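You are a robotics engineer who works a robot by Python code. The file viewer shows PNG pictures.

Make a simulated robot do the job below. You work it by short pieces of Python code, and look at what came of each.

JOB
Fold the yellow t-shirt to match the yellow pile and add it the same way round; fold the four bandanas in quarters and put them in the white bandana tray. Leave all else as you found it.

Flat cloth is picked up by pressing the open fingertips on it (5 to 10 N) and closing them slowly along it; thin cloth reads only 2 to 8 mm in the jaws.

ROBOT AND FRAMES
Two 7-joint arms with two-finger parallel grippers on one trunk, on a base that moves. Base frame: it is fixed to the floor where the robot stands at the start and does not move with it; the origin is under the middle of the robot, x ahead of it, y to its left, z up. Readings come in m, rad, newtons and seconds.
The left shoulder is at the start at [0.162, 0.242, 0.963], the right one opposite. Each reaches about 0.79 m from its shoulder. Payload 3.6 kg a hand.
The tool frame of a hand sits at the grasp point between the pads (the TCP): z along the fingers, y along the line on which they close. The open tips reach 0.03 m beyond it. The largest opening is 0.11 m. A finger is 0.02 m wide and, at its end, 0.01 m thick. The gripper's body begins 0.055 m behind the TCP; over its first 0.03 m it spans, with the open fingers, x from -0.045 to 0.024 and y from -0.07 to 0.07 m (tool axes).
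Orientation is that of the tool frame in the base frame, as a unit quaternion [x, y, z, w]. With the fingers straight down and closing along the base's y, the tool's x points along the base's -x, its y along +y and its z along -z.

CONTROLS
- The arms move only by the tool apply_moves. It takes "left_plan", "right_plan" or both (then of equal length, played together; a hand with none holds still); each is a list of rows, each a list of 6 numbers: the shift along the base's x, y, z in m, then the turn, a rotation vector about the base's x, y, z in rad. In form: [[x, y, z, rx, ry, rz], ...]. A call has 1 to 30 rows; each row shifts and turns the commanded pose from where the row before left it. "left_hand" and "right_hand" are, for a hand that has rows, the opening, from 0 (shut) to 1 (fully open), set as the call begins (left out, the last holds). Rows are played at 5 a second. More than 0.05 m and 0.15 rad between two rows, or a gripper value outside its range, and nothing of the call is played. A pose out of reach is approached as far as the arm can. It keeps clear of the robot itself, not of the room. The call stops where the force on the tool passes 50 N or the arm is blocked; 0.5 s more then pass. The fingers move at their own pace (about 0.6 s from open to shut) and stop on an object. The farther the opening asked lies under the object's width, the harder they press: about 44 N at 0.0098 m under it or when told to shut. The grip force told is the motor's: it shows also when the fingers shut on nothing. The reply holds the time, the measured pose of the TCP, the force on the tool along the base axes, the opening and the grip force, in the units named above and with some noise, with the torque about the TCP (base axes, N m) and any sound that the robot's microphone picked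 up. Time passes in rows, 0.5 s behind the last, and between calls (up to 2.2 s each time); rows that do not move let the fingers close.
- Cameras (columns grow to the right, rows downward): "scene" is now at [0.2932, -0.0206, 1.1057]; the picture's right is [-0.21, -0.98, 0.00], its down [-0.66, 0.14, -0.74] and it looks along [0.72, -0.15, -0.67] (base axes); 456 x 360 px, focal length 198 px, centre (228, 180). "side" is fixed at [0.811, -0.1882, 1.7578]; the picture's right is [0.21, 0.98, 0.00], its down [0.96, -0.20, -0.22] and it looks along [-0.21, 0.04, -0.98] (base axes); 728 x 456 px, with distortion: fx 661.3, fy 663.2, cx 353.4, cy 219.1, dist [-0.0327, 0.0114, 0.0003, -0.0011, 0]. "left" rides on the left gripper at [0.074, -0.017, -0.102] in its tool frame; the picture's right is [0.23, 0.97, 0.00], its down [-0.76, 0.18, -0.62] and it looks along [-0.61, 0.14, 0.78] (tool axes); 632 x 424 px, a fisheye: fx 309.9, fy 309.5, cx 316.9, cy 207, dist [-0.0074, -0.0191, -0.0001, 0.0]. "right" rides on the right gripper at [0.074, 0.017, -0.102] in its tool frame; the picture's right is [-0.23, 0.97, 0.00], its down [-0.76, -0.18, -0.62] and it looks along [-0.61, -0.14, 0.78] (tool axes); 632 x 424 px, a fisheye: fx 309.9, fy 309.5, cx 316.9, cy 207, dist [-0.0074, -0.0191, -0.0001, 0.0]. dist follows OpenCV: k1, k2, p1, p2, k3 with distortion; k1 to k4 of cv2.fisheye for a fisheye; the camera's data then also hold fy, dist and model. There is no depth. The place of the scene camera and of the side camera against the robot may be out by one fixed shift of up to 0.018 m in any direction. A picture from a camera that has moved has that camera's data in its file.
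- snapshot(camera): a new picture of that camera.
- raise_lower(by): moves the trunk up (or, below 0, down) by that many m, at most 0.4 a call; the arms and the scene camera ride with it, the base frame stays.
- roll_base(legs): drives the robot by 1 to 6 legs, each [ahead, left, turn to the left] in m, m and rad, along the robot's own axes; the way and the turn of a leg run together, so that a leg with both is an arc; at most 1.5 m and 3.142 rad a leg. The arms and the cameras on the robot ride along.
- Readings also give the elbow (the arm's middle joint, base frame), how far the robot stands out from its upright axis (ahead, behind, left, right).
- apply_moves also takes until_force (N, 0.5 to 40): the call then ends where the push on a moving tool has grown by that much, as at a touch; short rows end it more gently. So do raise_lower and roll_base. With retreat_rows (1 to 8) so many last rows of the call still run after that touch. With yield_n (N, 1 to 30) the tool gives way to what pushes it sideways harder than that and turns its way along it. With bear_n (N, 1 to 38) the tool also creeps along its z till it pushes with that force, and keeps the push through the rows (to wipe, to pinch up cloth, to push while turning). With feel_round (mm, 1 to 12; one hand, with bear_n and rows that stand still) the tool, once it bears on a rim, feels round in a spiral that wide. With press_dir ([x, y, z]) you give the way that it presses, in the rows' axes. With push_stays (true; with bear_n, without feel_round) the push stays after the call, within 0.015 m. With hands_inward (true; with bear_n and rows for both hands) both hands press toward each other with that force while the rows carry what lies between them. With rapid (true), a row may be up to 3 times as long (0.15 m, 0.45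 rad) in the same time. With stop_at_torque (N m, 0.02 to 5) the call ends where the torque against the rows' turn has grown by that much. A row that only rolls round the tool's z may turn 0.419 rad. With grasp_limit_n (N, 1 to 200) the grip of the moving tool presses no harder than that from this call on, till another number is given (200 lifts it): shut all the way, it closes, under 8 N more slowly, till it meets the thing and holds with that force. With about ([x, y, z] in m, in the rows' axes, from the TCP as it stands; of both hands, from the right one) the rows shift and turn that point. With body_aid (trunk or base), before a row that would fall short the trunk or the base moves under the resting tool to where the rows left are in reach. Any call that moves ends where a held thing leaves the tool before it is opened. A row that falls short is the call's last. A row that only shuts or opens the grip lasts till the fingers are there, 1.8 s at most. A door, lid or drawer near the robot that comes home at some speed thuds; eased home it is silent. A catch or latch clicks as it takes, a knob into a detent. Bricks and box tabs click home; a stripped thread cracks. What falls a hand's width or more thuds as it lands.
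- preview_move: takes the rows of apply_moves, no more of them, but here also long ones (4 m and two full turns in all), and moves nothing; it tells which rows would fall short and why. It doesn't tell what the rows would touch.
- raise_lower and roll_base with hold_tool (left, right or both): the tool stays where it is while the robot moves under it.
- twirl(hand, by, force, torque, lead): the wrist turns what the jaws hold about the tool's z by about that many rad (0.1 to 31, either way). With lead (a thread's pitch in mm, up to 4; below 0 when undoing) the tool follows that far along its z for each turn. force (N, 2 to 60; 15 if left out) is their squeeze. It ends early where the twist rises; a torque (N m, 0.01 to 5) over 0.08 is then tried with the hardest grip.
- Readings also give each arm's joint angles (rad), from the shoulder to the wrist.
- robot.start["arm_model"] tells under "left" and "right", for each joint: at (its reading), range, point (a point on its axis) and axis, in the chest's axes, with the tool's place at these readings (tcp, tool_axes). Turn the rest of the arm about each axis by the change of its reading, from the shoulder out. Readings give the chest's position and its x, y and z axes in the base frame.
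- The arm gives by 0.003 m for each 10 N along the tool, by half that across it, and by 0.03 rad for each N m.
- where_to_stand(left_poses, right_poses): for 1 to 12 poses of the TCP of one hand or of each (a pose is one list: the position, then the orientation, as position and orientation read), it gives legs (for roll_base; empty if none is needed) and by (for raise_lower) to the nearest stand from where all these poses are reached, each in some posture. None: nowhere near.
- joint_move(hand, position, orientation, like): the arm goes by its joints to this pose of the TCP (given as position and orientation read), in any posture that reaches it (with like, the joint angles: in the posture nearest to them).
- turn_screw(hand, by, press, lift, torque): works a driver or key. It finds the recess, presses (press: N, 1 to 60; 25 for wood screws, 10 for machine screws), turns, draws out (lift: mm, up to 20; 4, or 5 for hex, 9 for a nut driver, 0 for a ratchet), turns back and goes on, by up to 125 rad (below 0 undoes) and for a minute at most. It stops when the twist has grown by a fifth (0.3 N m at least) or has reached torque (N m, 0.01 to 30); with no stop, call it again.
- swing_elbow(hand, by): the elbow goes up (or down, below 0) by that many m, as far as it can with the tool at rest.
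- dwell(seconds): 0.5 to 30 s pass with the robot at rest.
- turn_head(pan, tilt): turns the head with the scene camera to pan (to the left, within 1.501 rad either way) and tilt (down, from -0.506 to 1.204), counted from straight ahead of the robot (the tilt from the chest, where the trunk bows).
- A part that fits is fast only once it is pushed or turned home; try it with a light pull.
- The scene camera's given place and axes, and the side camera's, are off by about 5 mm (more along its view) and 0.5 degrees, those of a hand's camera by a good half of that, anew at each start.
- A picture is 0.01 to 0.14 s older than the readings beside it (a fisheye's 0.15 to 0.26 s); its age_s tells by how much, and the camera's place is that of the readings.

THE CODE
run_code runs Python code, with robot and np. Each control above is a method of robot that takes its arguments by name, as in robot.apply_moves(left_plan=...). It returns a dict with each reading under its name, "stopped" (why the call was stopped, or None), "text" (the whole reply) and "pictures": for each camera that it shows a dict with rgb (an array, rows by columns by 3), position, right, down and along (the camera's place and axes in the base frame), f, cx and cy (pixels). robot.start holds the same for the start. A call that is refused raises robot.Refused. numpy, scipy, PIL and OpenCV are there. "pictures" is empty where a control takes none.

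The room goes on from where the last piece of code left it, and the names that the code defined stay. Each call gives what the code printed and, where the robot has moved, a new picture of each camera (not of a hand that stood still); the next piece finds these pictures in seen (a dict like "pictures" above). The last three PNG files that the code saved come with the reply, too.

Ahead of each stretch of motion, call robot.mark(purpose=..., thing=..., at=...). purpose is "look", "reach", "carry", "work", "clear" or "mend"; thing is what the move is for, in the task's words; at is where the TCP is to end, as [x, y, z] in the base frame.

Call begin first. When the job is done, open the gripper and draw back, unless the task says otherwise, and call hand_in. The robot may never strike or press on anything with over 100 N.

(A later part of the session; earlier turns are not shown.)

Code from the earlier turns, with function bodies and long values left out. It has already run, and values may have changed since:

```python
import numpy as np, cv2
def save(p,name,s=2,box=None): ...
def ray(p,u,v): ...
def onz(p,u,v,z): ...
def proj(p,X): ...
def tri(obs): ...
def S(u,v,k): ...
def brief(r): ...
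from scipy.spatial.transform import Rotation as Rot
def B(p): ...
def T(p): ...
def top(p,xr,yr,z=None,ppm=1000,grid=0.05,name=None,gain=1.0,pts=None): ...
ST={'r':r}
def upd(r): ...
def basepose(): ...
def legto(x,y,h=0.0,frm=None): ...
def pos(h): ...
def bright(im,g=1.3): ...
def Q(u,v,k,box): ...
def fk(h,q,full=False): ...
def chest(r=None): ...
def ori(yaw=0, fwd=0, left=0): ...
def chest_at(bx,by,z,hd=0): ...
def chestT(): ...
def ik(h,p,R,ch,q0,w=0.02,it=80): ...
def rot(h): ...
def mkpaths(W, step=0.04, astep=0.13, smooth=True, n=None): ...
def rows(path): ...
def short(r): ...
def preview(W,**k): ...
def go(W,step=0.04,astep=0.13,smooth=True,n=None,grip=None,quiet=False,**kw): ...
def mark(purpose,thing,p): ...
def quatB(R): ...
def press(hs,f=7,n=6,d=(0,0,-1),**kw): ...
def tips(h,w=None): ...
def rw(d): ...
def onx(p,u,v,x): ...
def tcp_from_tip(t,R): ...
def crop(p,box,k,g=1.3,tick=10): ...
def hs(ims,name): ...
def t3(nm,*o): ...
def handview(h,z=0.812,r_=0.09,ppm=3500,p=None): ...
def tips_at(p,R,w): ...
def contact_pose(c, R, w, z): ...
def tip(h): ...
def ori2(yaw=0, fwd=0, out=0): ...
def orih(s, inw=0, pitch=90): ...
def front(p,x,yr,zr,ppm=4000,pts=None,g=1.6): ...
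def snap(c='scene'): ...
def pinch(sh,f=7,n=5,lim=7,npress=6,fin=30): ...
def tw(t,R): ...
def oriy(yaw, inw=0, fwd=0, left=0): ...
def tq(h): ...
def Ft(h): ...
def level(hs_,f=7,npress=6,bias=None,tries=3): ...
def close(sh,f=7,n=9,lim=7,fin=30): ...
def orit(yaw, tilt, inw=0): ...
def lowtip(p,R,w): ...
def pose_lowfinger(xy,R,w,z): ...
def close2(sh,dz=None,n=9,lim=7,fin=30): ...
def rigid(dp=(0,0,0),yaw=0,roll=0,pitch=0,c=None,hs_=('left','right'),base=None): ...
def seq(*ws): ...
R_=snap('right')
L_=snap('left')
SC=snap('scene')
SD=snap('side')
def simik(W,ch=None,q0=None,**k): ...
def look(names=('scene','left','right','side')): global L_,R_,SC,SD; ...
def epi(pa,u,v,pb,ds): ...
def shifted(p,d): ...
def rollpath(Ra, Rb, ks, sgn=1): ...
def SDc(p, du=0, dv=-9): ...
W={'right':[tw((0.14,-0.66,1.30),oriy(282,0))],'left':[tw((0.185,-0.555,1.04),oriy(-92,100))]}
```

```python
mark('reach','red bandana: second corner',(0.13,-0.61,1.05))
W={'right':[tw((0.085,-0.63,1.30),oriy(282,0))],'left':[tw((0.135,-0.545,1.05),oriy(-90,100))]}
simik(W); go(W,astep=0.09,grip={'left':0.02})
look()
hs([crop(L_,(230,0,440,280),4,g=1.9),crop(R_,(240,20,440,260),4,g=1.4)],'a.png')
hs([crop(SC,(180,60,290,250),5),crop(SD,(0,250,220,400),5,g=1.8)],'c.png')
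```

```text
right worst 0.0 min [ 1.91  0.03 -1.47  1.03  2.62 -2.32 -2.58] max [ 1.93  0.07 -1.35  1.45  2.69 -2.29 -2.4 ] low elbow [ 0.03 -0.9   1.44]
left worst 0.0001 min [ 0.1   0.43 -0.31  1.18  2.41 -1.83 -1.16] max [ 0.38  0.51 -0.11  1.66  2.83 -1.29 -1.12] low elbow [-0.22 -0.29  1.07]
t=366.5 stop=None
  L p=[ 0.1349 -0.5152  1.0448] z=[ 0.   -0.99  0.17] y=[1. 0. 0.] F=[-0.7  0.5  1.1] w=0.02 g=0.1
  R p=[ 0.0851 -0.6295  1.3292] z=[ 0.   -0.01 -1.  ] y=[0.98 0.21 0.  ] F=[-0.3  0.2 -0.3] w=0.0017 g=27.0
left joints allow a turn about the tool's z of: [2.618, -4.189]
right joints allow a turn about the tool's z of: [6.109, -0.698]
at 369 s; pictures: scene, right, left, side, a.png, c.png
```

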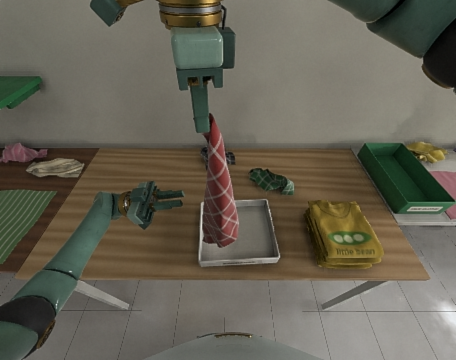

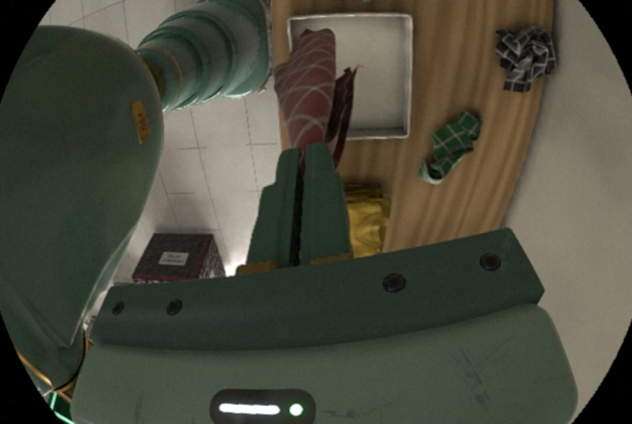

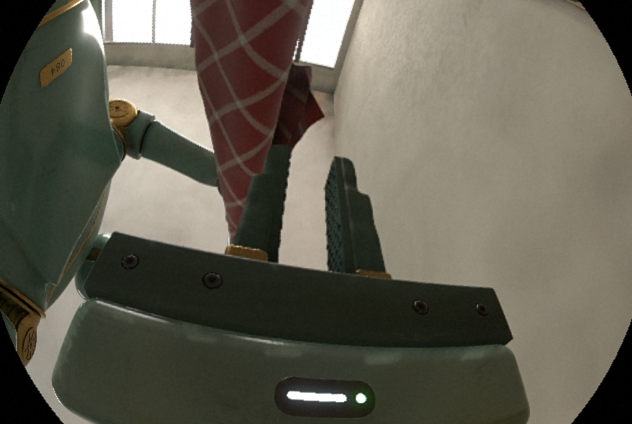

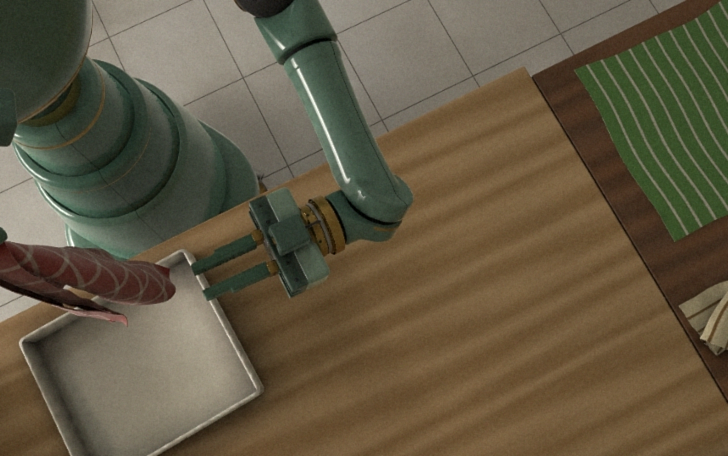

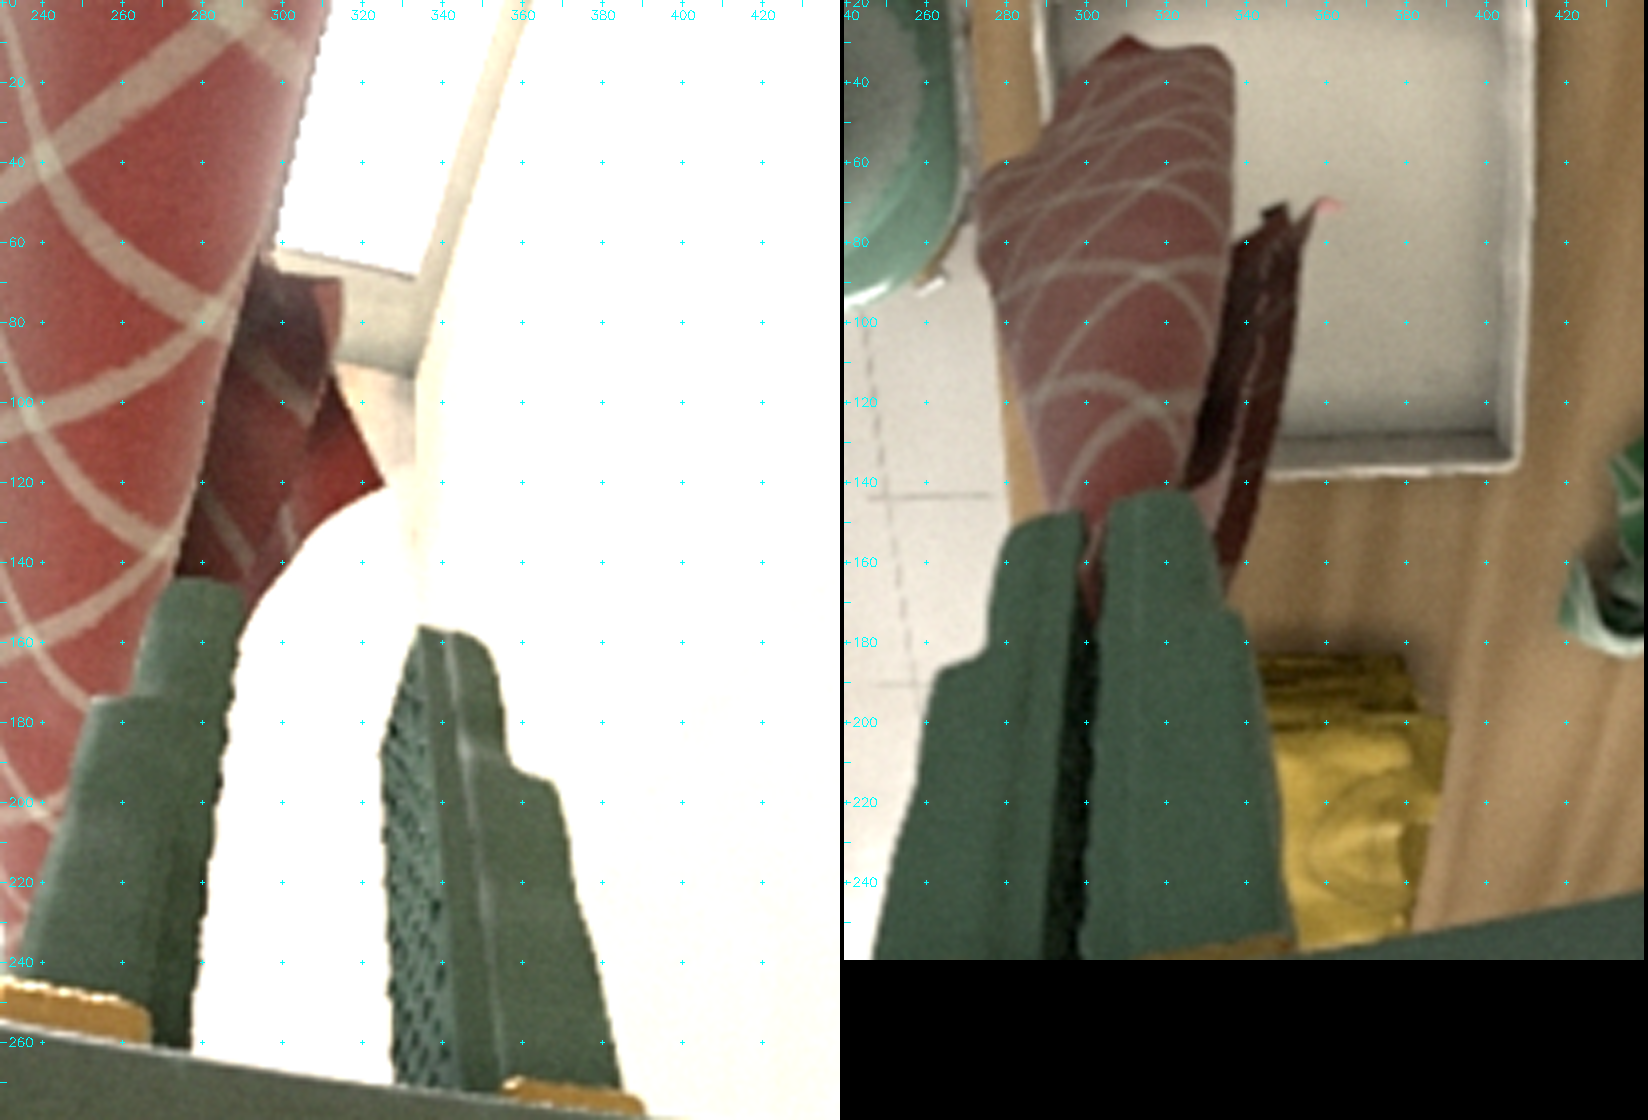

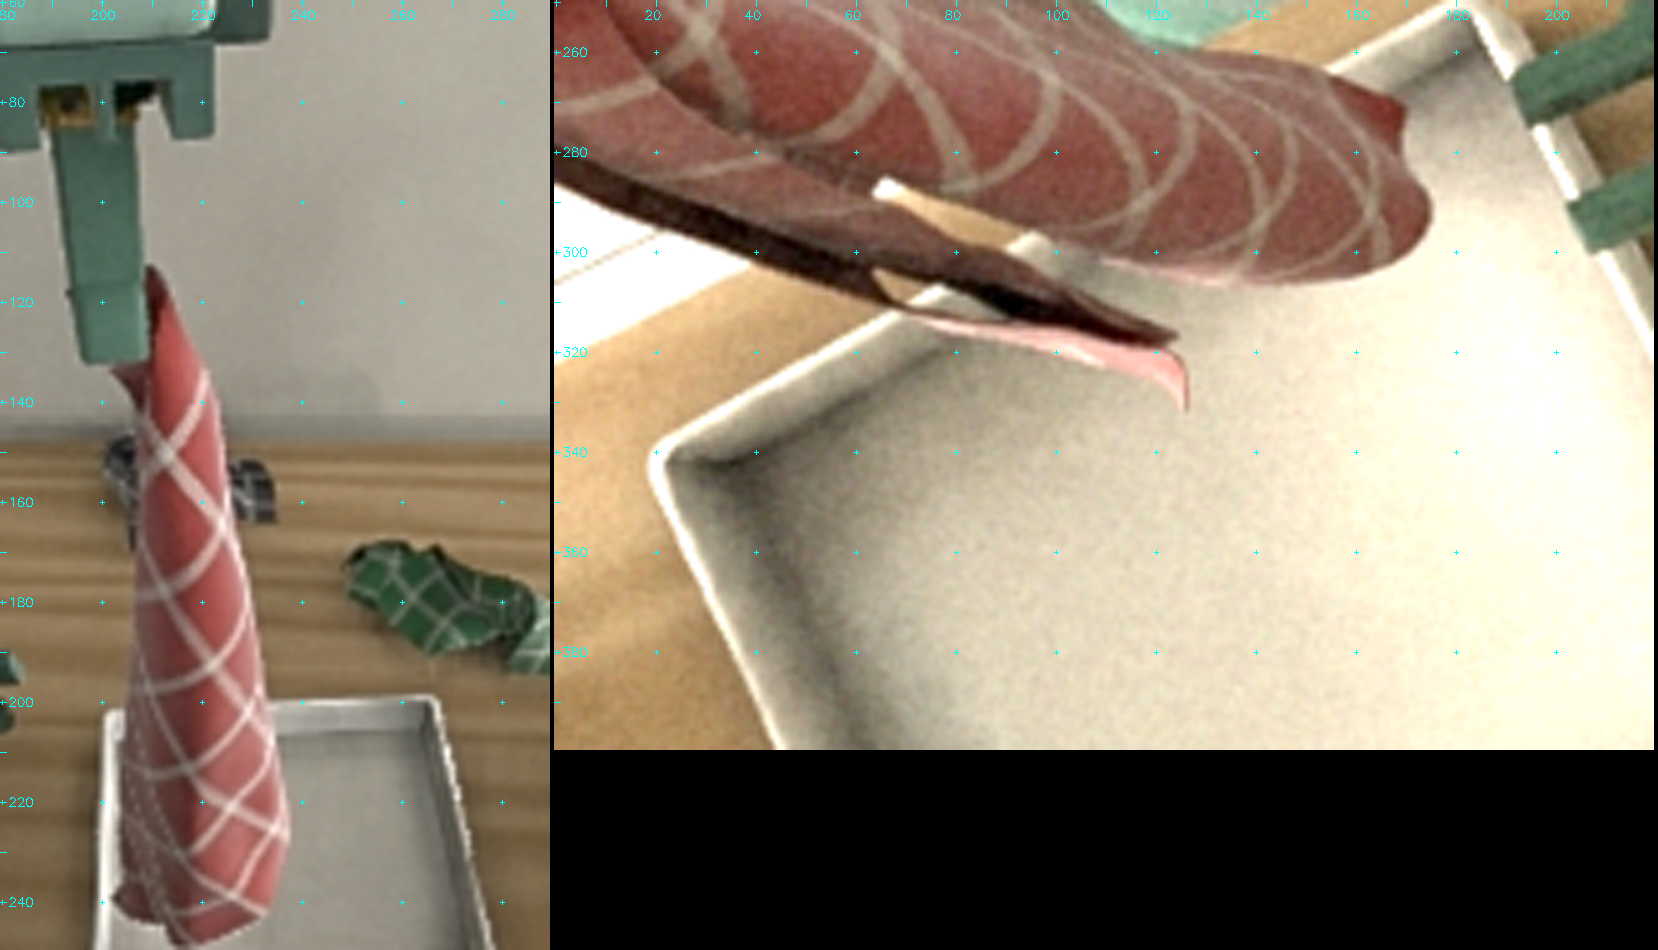

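```python
t3('D2 tip',(L_,325,120),(R_,364,70),(SD,126-5,331-7))
t3('D2 tip LR',(L_,325,120),(R_,364,70))
t3('D2 ear upper',(L_,305,133),(R_,357,71),(SD,123-5,320-7))
t3('D2 ear lower',(L_,312,95),(R_,359,68),(SD,122-5,324-7))
t3('C1 tip',(L_,314,70),(R_,349,70),(SD,124-5,317-7))
t3('C1 tip LR',(L_,314,70),(R_,349,70))
t3('flap back',(R_,337,170),(SD,62-5,304-7))
hs([crop(L_,(270,50,340,170),8,g=2.6),crop(R_,(325,55,375,130),10,g=2.0)],'c.png')
```

```text
D2 tip [ 0.1488 -0.6324  1.0749] [0.0015, 0.0057, 0.0051]
D2 tip LR [ 0.1473 -0.6358  1.0781] [0.0025, 0.0025]
D2 ear upper [ 0.1383 -0.6289  1.0879] [0.0024, 0.0068, 0.0074]
D2 ear lower [ 0.1389 -0.636   1.0595] [0.0037, 0.0032, 0.0027]
C1 tip [ 0.1312 -0.6398  1.0408] [0.0013, 0.0055, 0.0056]
C1 tip LR [ 0.1319 -0.6449  1.0428] [0.0008, 0.0008]
flap back [ 0.1211 -0.6498  1.2272] [0.0305, 0.0305]
at 369 s; pictures: c.png
```

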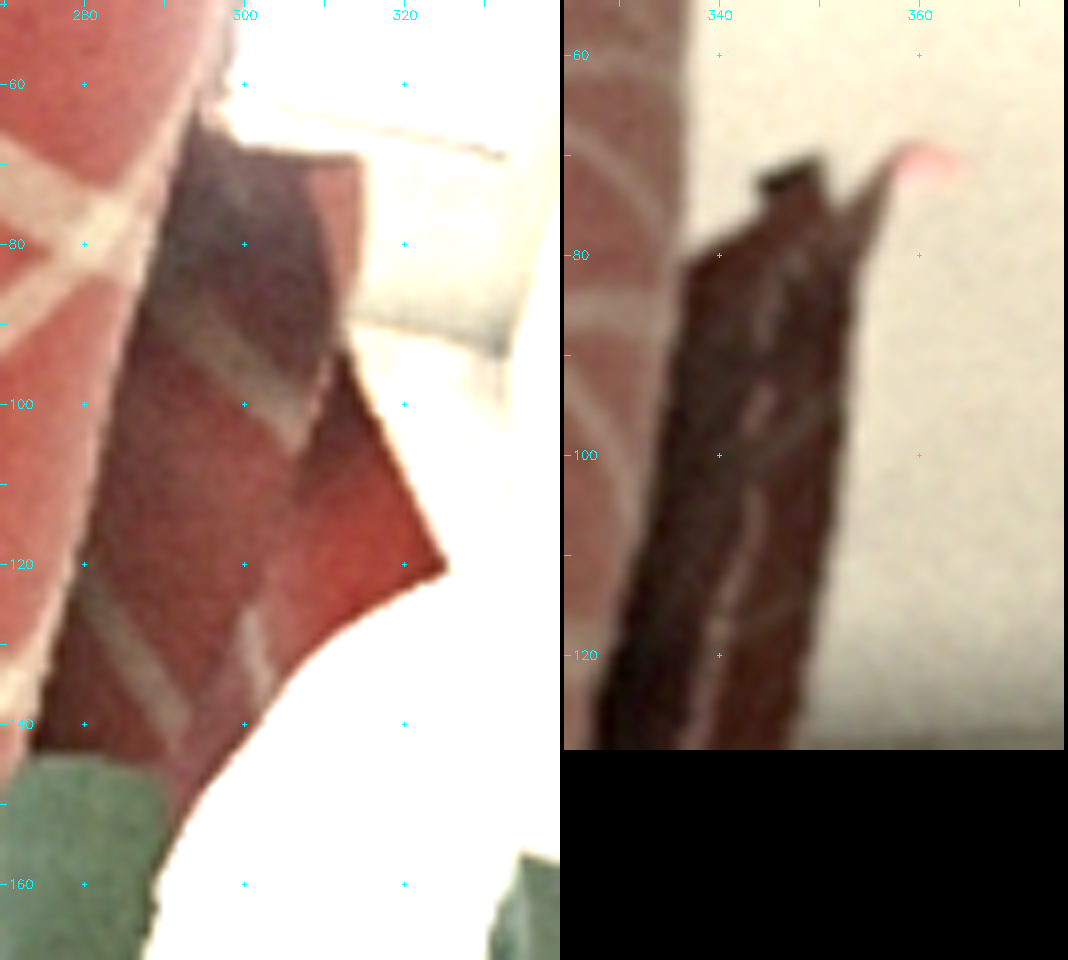

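```python
A0=tip('right'); D2=np.array([0.148,-0.634,1.077])
for dy,az in ((35,-105),(30,-112),(40,-100)):
    An=np.array([0.07,-0.63,1.30]); Q=Rot.from_euler('z',np.radians(dy)).as_matrix(); Dn=An+Q@(D2-A0)
    Rl=oriy(az,97)
    W={'right':[tw(An,oriy(282+dy,0)),tw(An,oriy(282+dy,0))],'left':[tw(Dn-0.035*Rl[:,2],Rl),tw(Dn+0.014*Rl[:,2],Rl)]}
    print(dy,az,Dn); simik(W); preview(W)
```

```text
35 -105 [ 0.1239 -0.5975  1.0778]
right worst 0.0002 min [ 1.8   0.01 -1.34  1.45  2.69 -2.52 -2.96] max [ 1.9   0.03 -1.21  1.51  2.75 -2.33 -2.57] low elbow [ 0.04 -0.9   1.41]
left worst 0.0003 min [ 0.37  0.19 -0.28  1.05  2.71 -2.28 -1.12] max [ 0.54  0.4  -0.18  1.18  2.84 -1.86 -0.77] low elbow [-0.15 -0.33  1.08]
rows 6 every row is in reach
30 -112 [ 0.1265 -0.6024  1.0778]
right worst 0.0003 min [ 1.82  0.02 -1.34  1.45  2.69 -2.49 -2.9 ] max [ 1.9   0.03 -1.23  1.51  2.74 -2.33 -2.57] low elbow [ 0.04 -0.9   1.42]
left worst 0.0164 min [ 0.37  0.12 -0.28  0.89  2.79 -2.58 -1.12] max [ 0.64  0.39  0.04  1.18  2.84 -1.86 -0.58] low elbow [-0.15 -0.33  1.08]
rows 6 left hand would fall short: row 4 (row 4: joint 5 at its end (1 is at the shoulder); short by 0.008 m and 0.07 rad; another posture of the arm reaches the last pose; with body_aid the robot looks for a place from which the rows are in reach)
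40 -100 [ 0.1209 -0.593   1.0778]
right worst 0.0003 min [ 1.77  0.   -1.34  1.45  2.69 -2.6  -2.98] max [ 1.9   0.03 -1.17  1.51  2.78 -2.33 -2.57] low elbow [ 0.04 -0.89  1.4 ]
left worst 0.0003 min [ 0.37  0.32 -0.32  1.17  2.7  -2.01 -1.12] max [ 0.47  0.42 -0.25  1.29  2.83 -1.86 -0.95] low elbow [-0.15 -0.33  1.08]
rows 7 every row is in reach
at 371 s; pictures: scene, side
```

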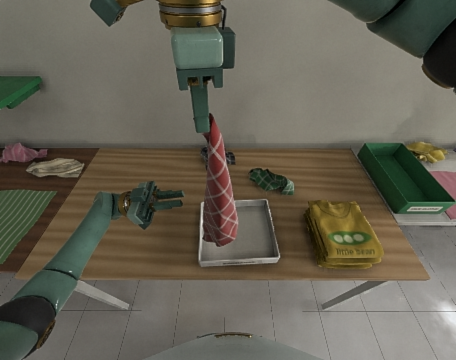

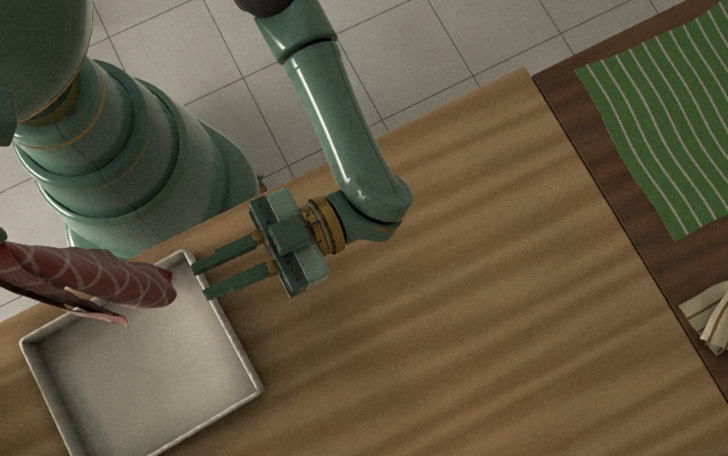

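```python
dy,az=39,-104
An=np.array([0.07,-0.63,1.30]); Q=Rot.from_euler('z',np.radians(dy)).as_matrix(); Dn=An+Q@(D2-A0); Rl=oriy(az,97)
W={'right':[tw(An,oriy(282+dy,0))],'left':[tw(Dn-0.03*Rl[:,2],Rl)]}
go(W,astep=0.09)
look()
hs([crop(L_,(260,70,380,220),6,g=2.4),crop(R_,(315,0,395,130),7,g=1.8)],'c.png')
hs([crop(SD,(60,230,220,340),7,g=1.8)],'a.png'); print(proj(SD,B(tips('left'))).round(0).tolist())
```

```text
t=373.0 stop=None
  L p=[ 0.1364 -0.5368  1.0699] z=[-0.24 -0.96  0.12] y=[ 0.97 -0.24 -0.  ] F=[-0.7  0.3  1.1] w=0.02 g=0.1
  R p=[ 0.0702 -0.6307  1.3299] z=[-0.01 -0.   -1.  ] y=[ 0.63  0.78 -0.01] F=[-0.2  0.1 -0.6] w=0.0017 g=26.3
left joints allow a turn about the tool's z of: [2.618, -3.84]
right joints allow a turn about the tool's z of: [6.283, -0.175]
[[168.0, 285.0], [171.0, 287.0], [170.0, 294.0], [173.0, 297.0], [165.0, 266.0], [168.0, 269.0], [163.0, 256.0], [166.0, 260.0]]
at 374 s; pictures: scene, right, left, side, c.png, a.png
```

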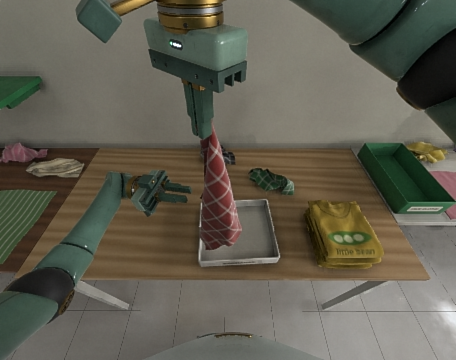

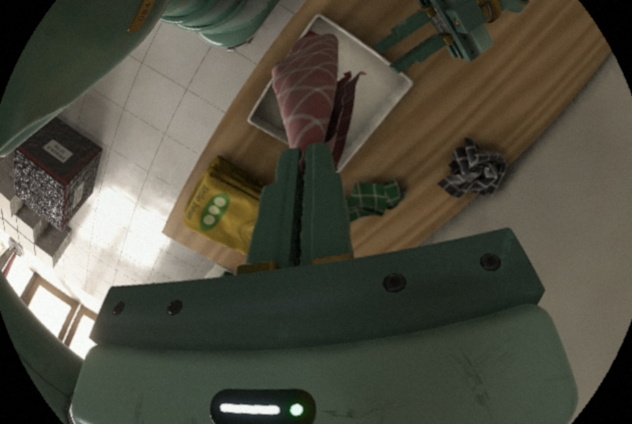

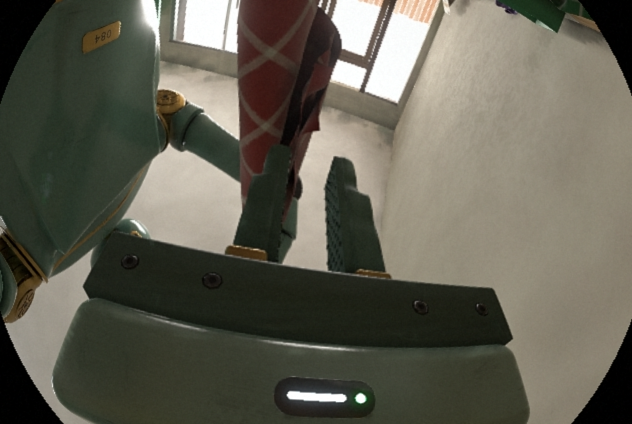

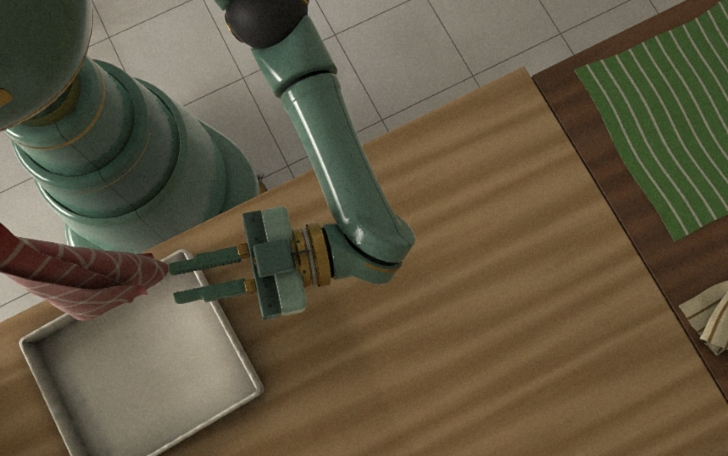

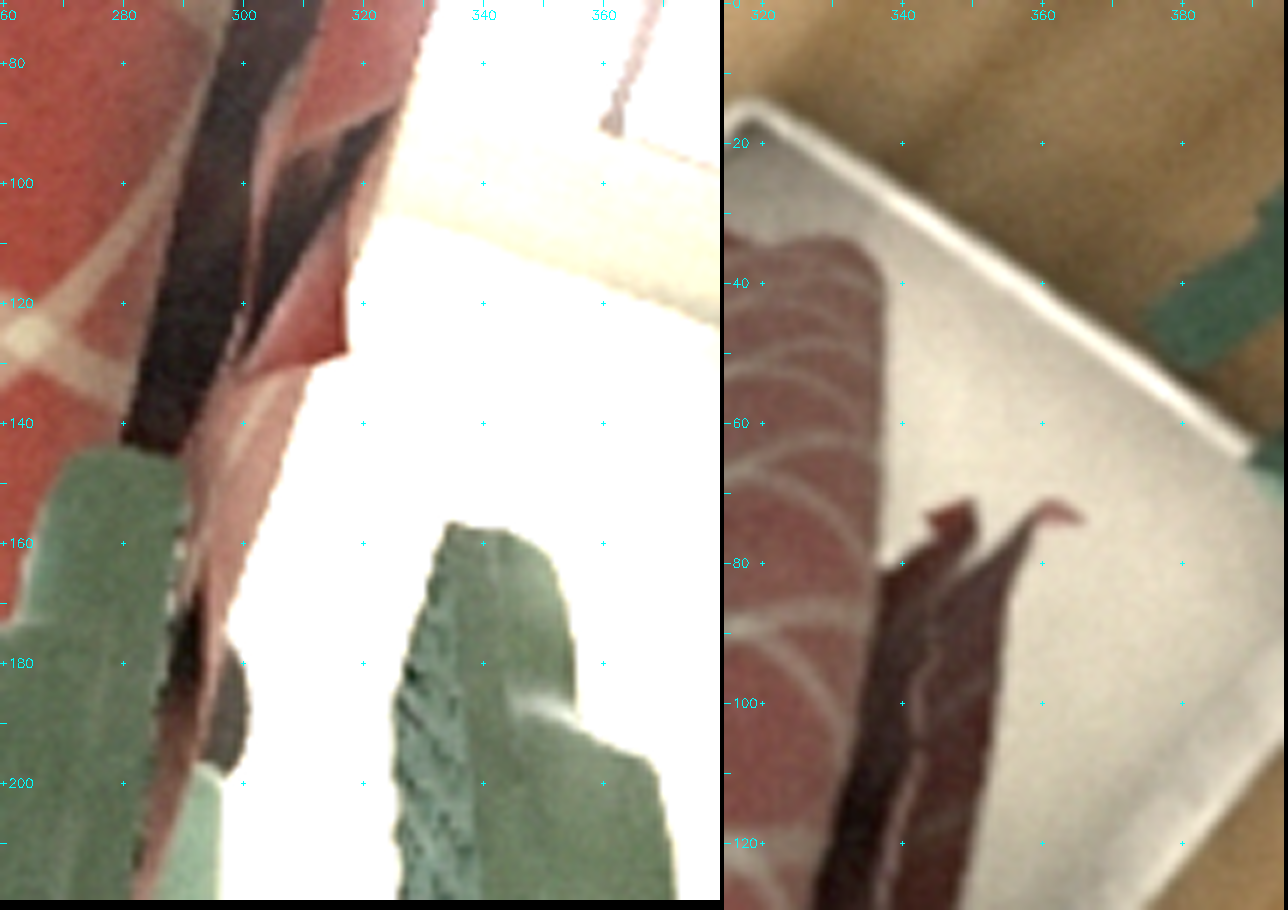

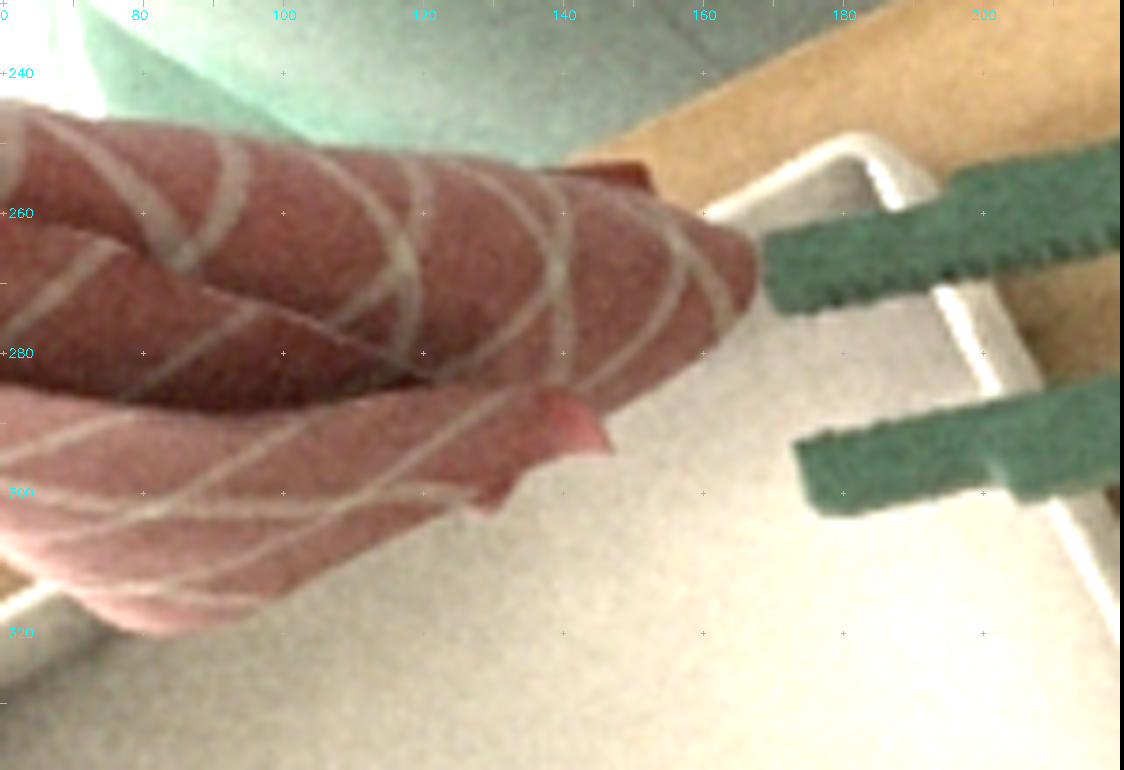

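```python
def intool(h,X): return (rot(h).T@(np.array(X)-pos(h))).round(4)
print(proj(R_,B(tips('left'))).round(0).tolist())
for nm,o in [('D2 tip',[(L_,317,128),(SD,147-4.5,294-7)]),('D2 tip R',[(L_,317,128),(R_,366,74)]),('ear base',[(L_,299,131),(SD,138-4.5,285-7)]),('ear base R',[(L_,299,131),(R_,358,73)]),
             ('ear low',[(L_,317,105),(SD,135-4.5,297-7)]),('C1 tip R',[(L_,305,88),(R_,344,73)]),('C1 b',[(L_,302,103),(R_,350,71)]),('C1 edge',[(L_,300,122),(R_,344,84)])]:
    X=t3(nm,*o); print('    tool',intool('left',X))
```

```text
[[397.0, 63.0], [391.0, 60.0], [401.0, 70.0], [396.0, 67.0], [387.0, 49.0], [382.0, 47.0], [382.0, 42.0], [377.0, 41.0]]
D2 tip [ 0.1259 -0.5947  1.0696] [0.0002, 0.0002]
    tool [0.0074 0.0037 0.0583]
D2 tip R [ 0.1246 -0.6017  1.0737] [0.0002, 0.0002]
    tool [0.0042 0.0041 0.0657]
ear base [ 0.1154 -0.5977  1.0774] [0.0002, 0.0002]
    tool [ 0.0004 -0.0058  0.0646]
ear base R [ 0.1141 -0.6058  1.0824] [0.0001, 0.0001]
    tool [-0.0036 -0.0051  0.0733]
ear low [ 0.1208 -0.6088  1.0627] [0.0007, 0.0007]
    tool [0.0161 0.0022 0.0722]
C1 tip R [ 0.1077 -0.6194  1.0593] [0.0009, 0.0009]
    tool [ 0.0211 -0.008   0.0851]
C1 b [ 0.1099 -0.6119  1.0662] [0.0006, 0.0006]
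    tool [ 0.0133 -0.0077  0.0782]
C1 edge [ 0.1093 -0.6255  1.0876] [0.0, 0.0]
    tool [-0.0063 -0.005   0.0941]
at 374 s; pictures: none, as the robot has not moved
```

```python
d=rot('left')@np.array([0.001,-0.002,0.0475])
go({'left':[(pos('left')+d,None)]},step=0.016,quiet=True)
L1=snap('left')
r=upd(robot.apply_moves(left_plan=[[0]*6]*3,left_hand=0,grasp_limit_n=30))
go({'left':[(pos('left')+[0.005,0.045,0.012],None)]},step=0.02)
look()
hs([crop(L1,(260,90,380,240),5,g=2.4),crop(L_,(220,40,400,260),4,g=2.2)],'c.png')
hs([crop(SD,(60,200,260,340),6,g=1.8)],'a.png')
```

```text
t=378.7 stop=None
  L p=[ 0.1281 -0.5374  1.0867] z=[-0.24 -0.96  0.12] y=[ 0.97 -0.24  0.  ] F=[-0.7 -0.   1.1] w=0.0017 g=27.0
  R p=[ 0.0702 -0.631   1.3301] z=[-0.01 -0.   -1.  ] y=[ 0.63  0.78 -0.01] F=[-0.6 -0.  -0.3] w=0.0017 g=26.6
left joints allow a turn about the tool's z of: [2.618, -3.84]
at 381 s; pictures: scene, left, side, c.png, a.png
```

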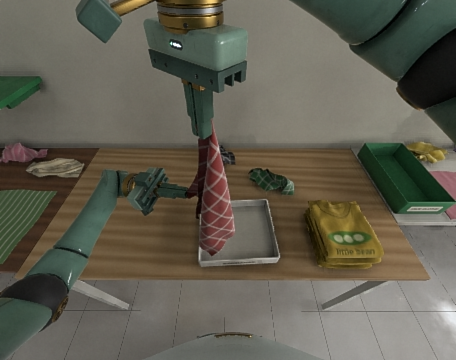

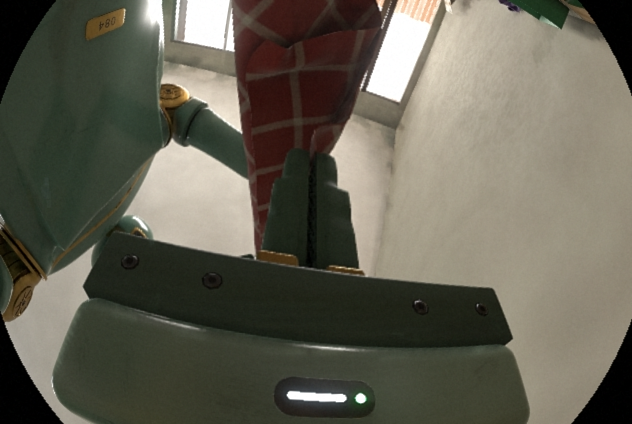

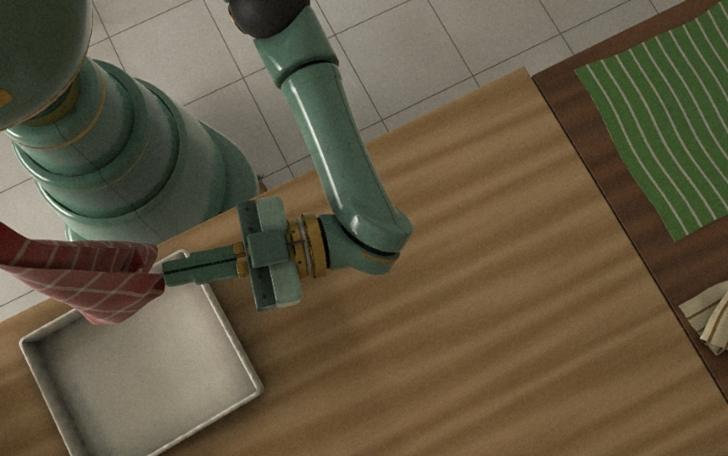

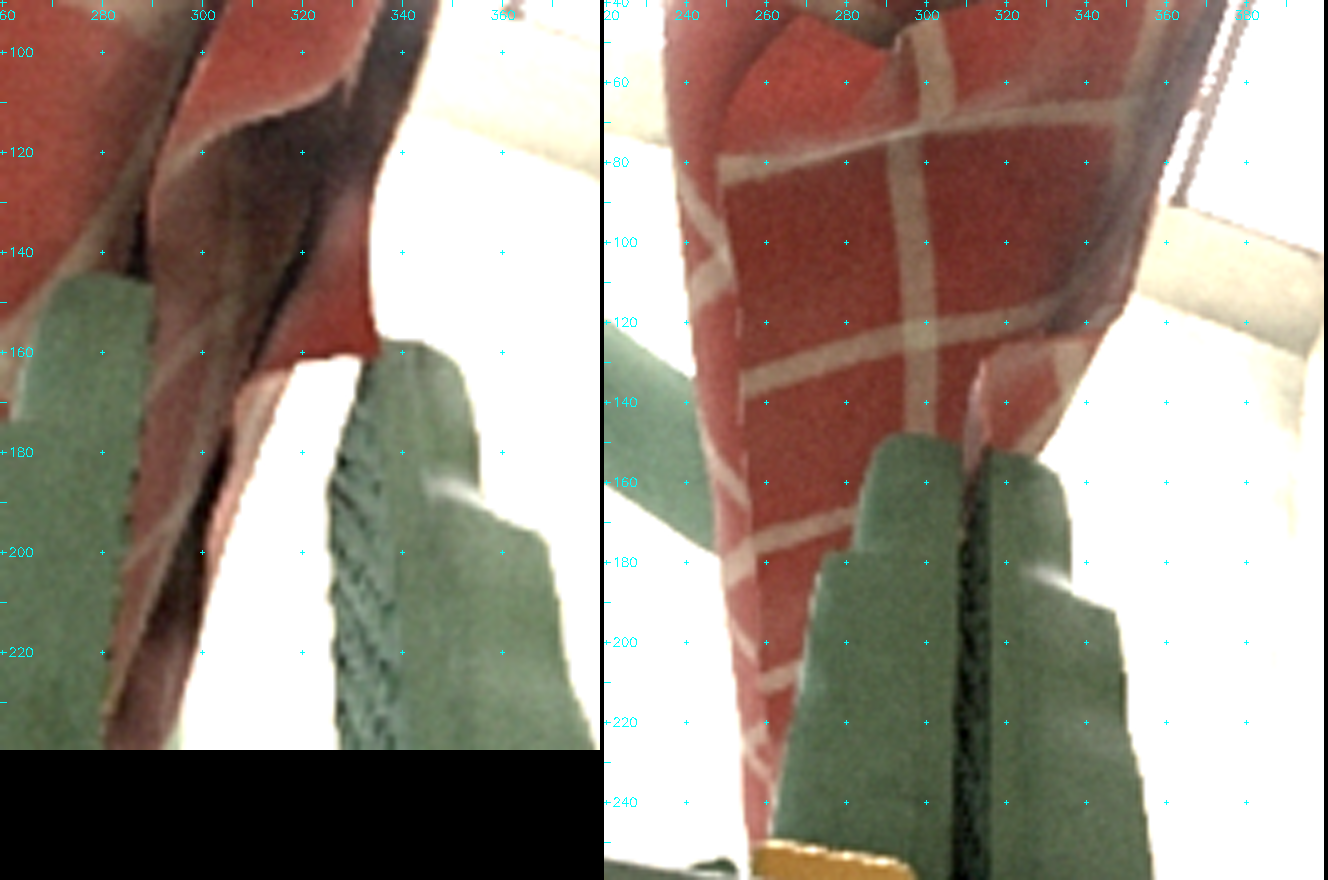

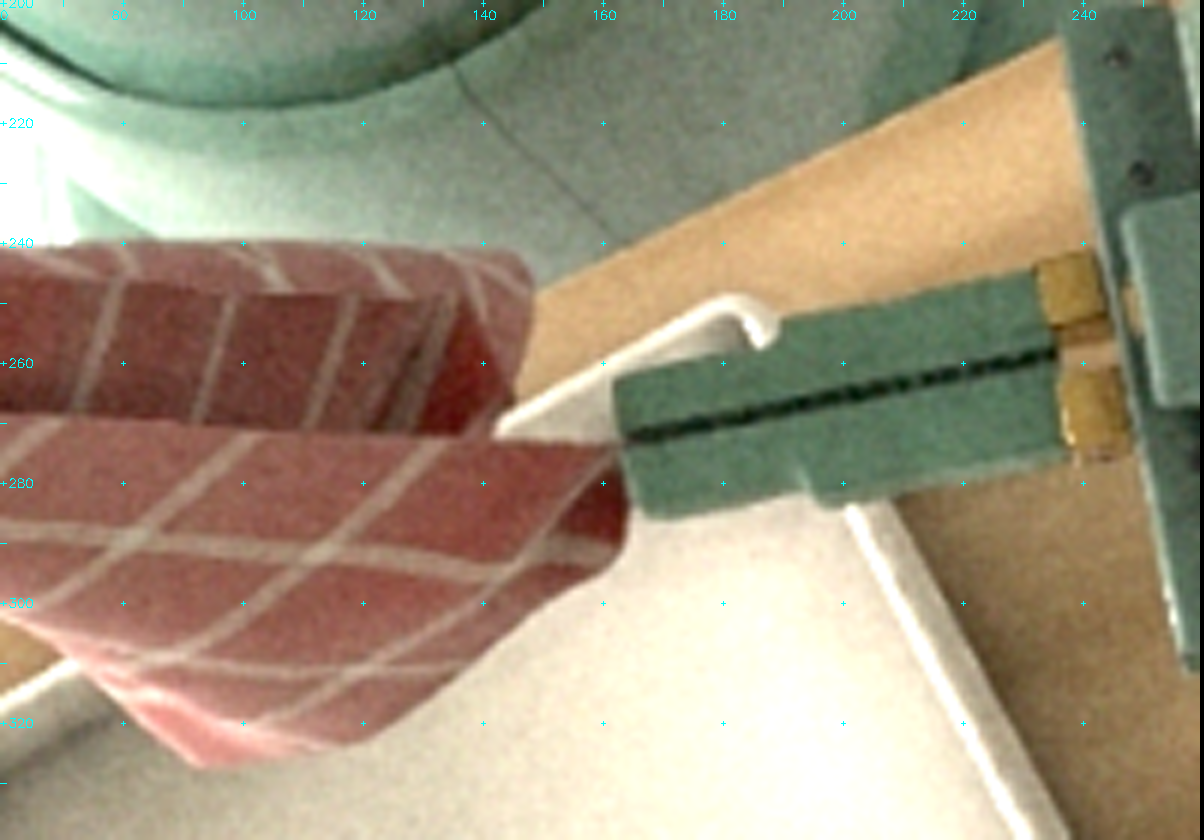

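```python
print(tip('left'),tip('right'))
def chest_for(x,y,h,z):
    # chest pose in the table frame for a base pose and chest height (from the readings so far)
    off=np.interp(z,[1.134,1.2535,1.3428],[0.0726,0.0355,0.017]); pit=np.interp(z,[1.134,1.2535,1.3428],[0.2014,PIT2,PIT3])
    Rz=Rot.from_euler('z',h).as_matrix(); return np.array([x,y,0])+Rz@np.array([off,0,z]), Rz@Rot.from_euler('y',pit).as_matrix()
c,C=chestT(); PIT3=float(np.arcsin(-C[2,0])); PIT2=float(np.interp(1.2535,[1.134,1.3428],[0.2014,PIT3])); print(c,PIT3)
W={'left':[tw((0.19,-0.55,1.15),oriy(-125,65)),tw((0.24,-0.58,1.22),oriy(-155,25)),tw((0.25,-0.60,1.26),oriy(-175,0))],
   'right':[tw((0.05,-0.625,1.29),oriy(322,0)),tw((0.025,-0.615,1.275),oriy(326,0)),tw((0.01,-0.60,1.26),oriy(330,0))]}
simik(W); preview(W)
def chain(h,poses,ch,q=None):
    q=np.array(ST['r'][h+'_joint angles']) if q is None else q
    for t,R in poses:
        q,e,el=ik(h,tcp_from_tip(t,R),R,ch,q); print('  ',h,np.round(t,2),q.round(2),round(e,4),el.round(2))
    return q
ch=chest_for(-0.30,-0.40,0,1.2)
ql=np.array([1.6,0.2,-1.2,1.2,2.4,-2.2,-1.2]); 
for Y in (330,345,360):
    print(Y); chain('right',[((0.0,-0.3,1.14),oriy(Y-15)),((0.0,-0.38,1.1),oriy(Y)),((0.0,-0.2,0.92),oriy(Y)),((0.0,-0.37,0.83),oriy(Y,0,0,25))],ch)
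chain('left',[((0.27,-0.3,1.14),oriy(-180)),((0.27,-0.38,1.1),oriy(-180)),((0.27,-0.2,0.92),oriy(-180)),((0.27,-0.37,0.83),oriy(-180,0,0,25))],ch,ql)
```

```text
[ 0.121  -0.5663  1.0904] [ 0.07   -0.631   1.3001]
[-0.284  -0.6814  1.3432] 0.04441460102045266
left worst 0.027 min [ 0.49 -0.08 -1.2   0.05  2.42 -2.84 -1.14] max [ 1.7   0.34 -0.2   1.2   2.84 -2.14 -0.51] low elbow [-0.11 -0.34  1.09]
right worst 0.0002 min [ 1.68 -0.09 -1.18  1.5   2.69 -2.58 -2.98] max [ 1.78  0.   -1.18  1.68  2.78 -2.52 -2.94] low elbow [ 0.04 -0.87  1.37]
rows 17 left hand would fall short: row 3, 4, 5, 6, 7, 9 (row 3: joint 5 at its end (1 is at the shoulder); short by 0.021 m and 0.122 rad; another posture of the arm reaches the last pose; with body_aid the robot looks for a place from which the rows are in reach)
330
   right [ 0.   -0.3   1.14] [ 1.94 -0.15 -1.22  1.69  2.71 -2.35 -2.71] 0.0002 [ 0.07 -0.57  1.27]
   right [ 0.   -0.38  1.1 ] [ 1.78  0.08 -1.2   2.02  2.71 -2.41 -2.85] 0.0003 [ 0.08 -0.64  1.22]
   right [ 0.   -0.2   0.92] [ 1.1  -0.38 -1.3   1.54  1.98 -2.62 -2.97] 0.0281 [ 0.   -0.5   1.04]
   right [ 0.   -0.37  0.83] [ 0.57  0.11 -1.01  2.26  1.92 -2.84 -2.97] 0.0852 [-0.09 -0.65  0.92]
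345
   right [ 0.   -0.3   1.14] [ 1.89 -0.17 -1.18  1.69  2.74 -2.45 -2.89] 0.0001 [ 0.07 -0.56  1.26]
   right [ 0.   -0.38  1.1 ] [ 1.71  0.05 -1.14  2.02  2.79 -2.57 -2.98] 0.0 [ 0.08 -0.63  1.21]
   right [ 0.   -0.2   0.92] [ 1.07 -0.38 -1.28  1.6   2.16 -2.84 -2.98] 0.0444 [-0.   -0.5   1.03]
   right [ 0.   -0.37  0.83] [ 0.72  0.13 -1.18  2.32  1.97 -2.84 -2.98] 0.1114 [-0.05 -0.66  0.94]
360
   right [ 0.   -0.3   1.14] [ 1.82 -0.2  -1.12  1.69  2.82 -2.64 -2.98] 0.0001 [ 0.07 -0.55  1.24]
   right [ 0.   -0.38  1.1 ] [ 1.6   0.   -1.1   2.08  2.84 -2.76 -2.98] 0.0272 [ 0.08 -0.62  1.17]
   right [ 0.   -0.2   0.92] [ 1.17 -0.38 -1.36  1.69  2.3  -2.84 -2.97] 0.0816 [ 0.01 -0.5   1.06]
   right [ 0.   -0.37  0.83] [ 0.86  0.12 -1.35  2.39  2.01 -2.84 -2.97] 0.1387 [-0.02 -0.65  0.96]
   left [ 0.27 -0.3   1.14] [ 1.89  0.24 -1.28  1.09  2.56 -2.52 -1.27] 0.0003 [ 0.08 -0.11  1.26]
   left [ 0.27 -0.38  1.1 ] [ 1.8   0.02 -1.24  0.96  2.37 -2.43 -1.29] 0.0001 [ 0.08 -0.18  1.23]
   left [ 0.27 -0.2   0.92] [ 1.31  0.5  -1.06  1.36  1.93 -2.21 -1.63] 0.0 [ 0.04 -0.03  1.09]
   left [ 0.27 -0.37  0.83] [ 1.39 -0.38 -1.55  0.3   1.65 -1.96 -1.76] 0.0052 [ 0.04 -0.3   1.11]
at 382 s; pictures: scene, side
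```

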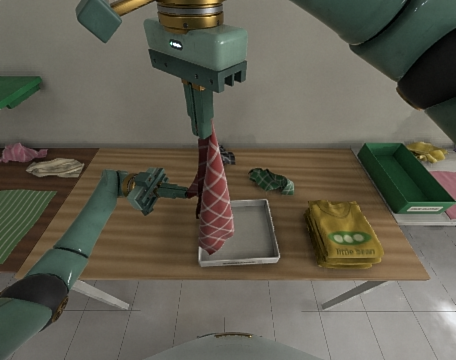

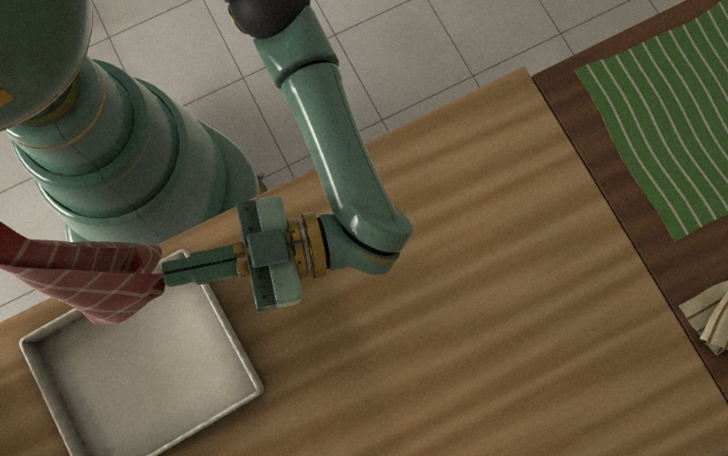

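```python
s0=robot.start; print({k:s0[k] for k in s0 if 'chest' in k or 'trunk' in k})
c0=np.array(s0['chest position']); C0=np.array(s0['chest axes']); p0=float(np.arcsin(-C0[0][2])); print(c0,p0)
ZS=[c0[2],1.134,1.2535,1.3428]; OS=[c0[0],0.0726,0.0355,0.017]; PS=[p0,0.2014,0.095,0.0444]
def chest_for(x,y,h,z):
    Rz=Rot.from_euler('z',h).as_matrix(); return np.array([x,y,0])+Rz@np.array([np.interp(z,ZS,OS),0,z]), Rz@Rot.from_euler('y',np.interp(z,ZS,PS)).as_matrix()
def worst(h,poses,ch,q):
    w=0
    for t,R in poses:
        q,e,el=ik(h,tcp_from_tip(t,R),R,ch,q); w=max(w,e)
    return w,q
qr0=np.array([1.8,0.0,-1.2,1.8,2.7,-2.4,-2.7]); ql0=np.array([1.8,0.2,-1.2,1.1,2.5,-2.4,-1.2])
for z,bx in ((1.05,-0.36),(1.134,-0.31),(1.134,-0.35)):
  for by in (-0.30,-0.37):
    ch=chest_for(bx,by,0,z); o=[]
    for Y in (290,305,320,335):
      for inw in (0,-20):
        P=[((0.0,-0.22,1.12),oriy(Y,inw)),((0.0,-0.38,0.94),oriy(Y,inw)),((0.0,-0.3,0.88),oriy(Y,inw)),((0.0,-0.22,0.83),oriy(Y,inw))]
        o.append((Y,inw,round(worst('right',P,ch,qr0)[0],3)))
    P=[((0.27,-0.22,1.12),oriy(-180,-10)),((0.27,-0.38,0.94),oriy(-180,-10)),((0.27,-0.22,0.83),oriy(-180,-10))]
    print(z,bx,by,[(a,b,float(c)) for a,b,c in o],'L',round(worst('left',P,ch,ql0)[0],3))
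```

```text
{'trunk travel left (down, up)': [-0.084, 0.679], 'chest position': [0.1447, 0.0001, 0.9701], 'chest axes': [[0.9162, 0.0, -0.4007], [0.0, 1.0, 0.0], [0.4007, 0.0, 0.9162]]}
[0.1447 0.0001 0.9701] 0.4122807360938427
1.05 -0.36 -0.3 [(290, 0, 0.048), (290, -20, 0.0), (305, 0, 0.047), (305, -20, 0.018), (320, 0, 0.046), (320, -20, 0.037), (335, 0, 0.057), (335, -20, 0.065)] L 0.0
1.05 -0.36 -0.37 [(290, 0, 0.037), (290, -20, 0.0), (305, 0, 0.038), (305, -20, 0.0), (320, 0, 0.035), (320, -20, 0.02), (335, 0, 0.042), (335, -20, 0.045)] L 0.0
1.134 -0.31 -0.3 [(290, 0, 0.0), (290, -20, 0.0), (305, 0, 0.0), (305, -20, 0.0), (320, 0, 0.0), (320, -20, 0.0), (335, 0, 0.009), (335, -20, 0.021)] L 0.0
1.134 -0.31 -0.37 [(290, 0, 0.0), (290, -20, 0.0), (305, 0, 0.0), (305, -20, 0.0), (320, 0, 0.0), (320, -20, 0.0), (335, 0, 0.0), (335, -20, 0.027)] L 0.0
1.134 -0.35 -0.3 [(290, 0, 0.0), (290, -20, 0.0), (305, 0, 0.0), (305, -20, 0.0), (320, 0, 0.0), (320, -20, 0.0), (335, 0, 0.013), (335, -20, 0.034)] L 0.0
1.134 -0.35 -0.37 [(290, 0, 0.0), (290, -20, 0.0), (305, 0, 0.0), (305, -20, 0.0), (320, 0, 0.0), (320, -20, 0.014), (335, 0, 0.019), (335, -20, 0.049)] L 0.0
at 382 s; pictures: none, as the robot has not moved
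```

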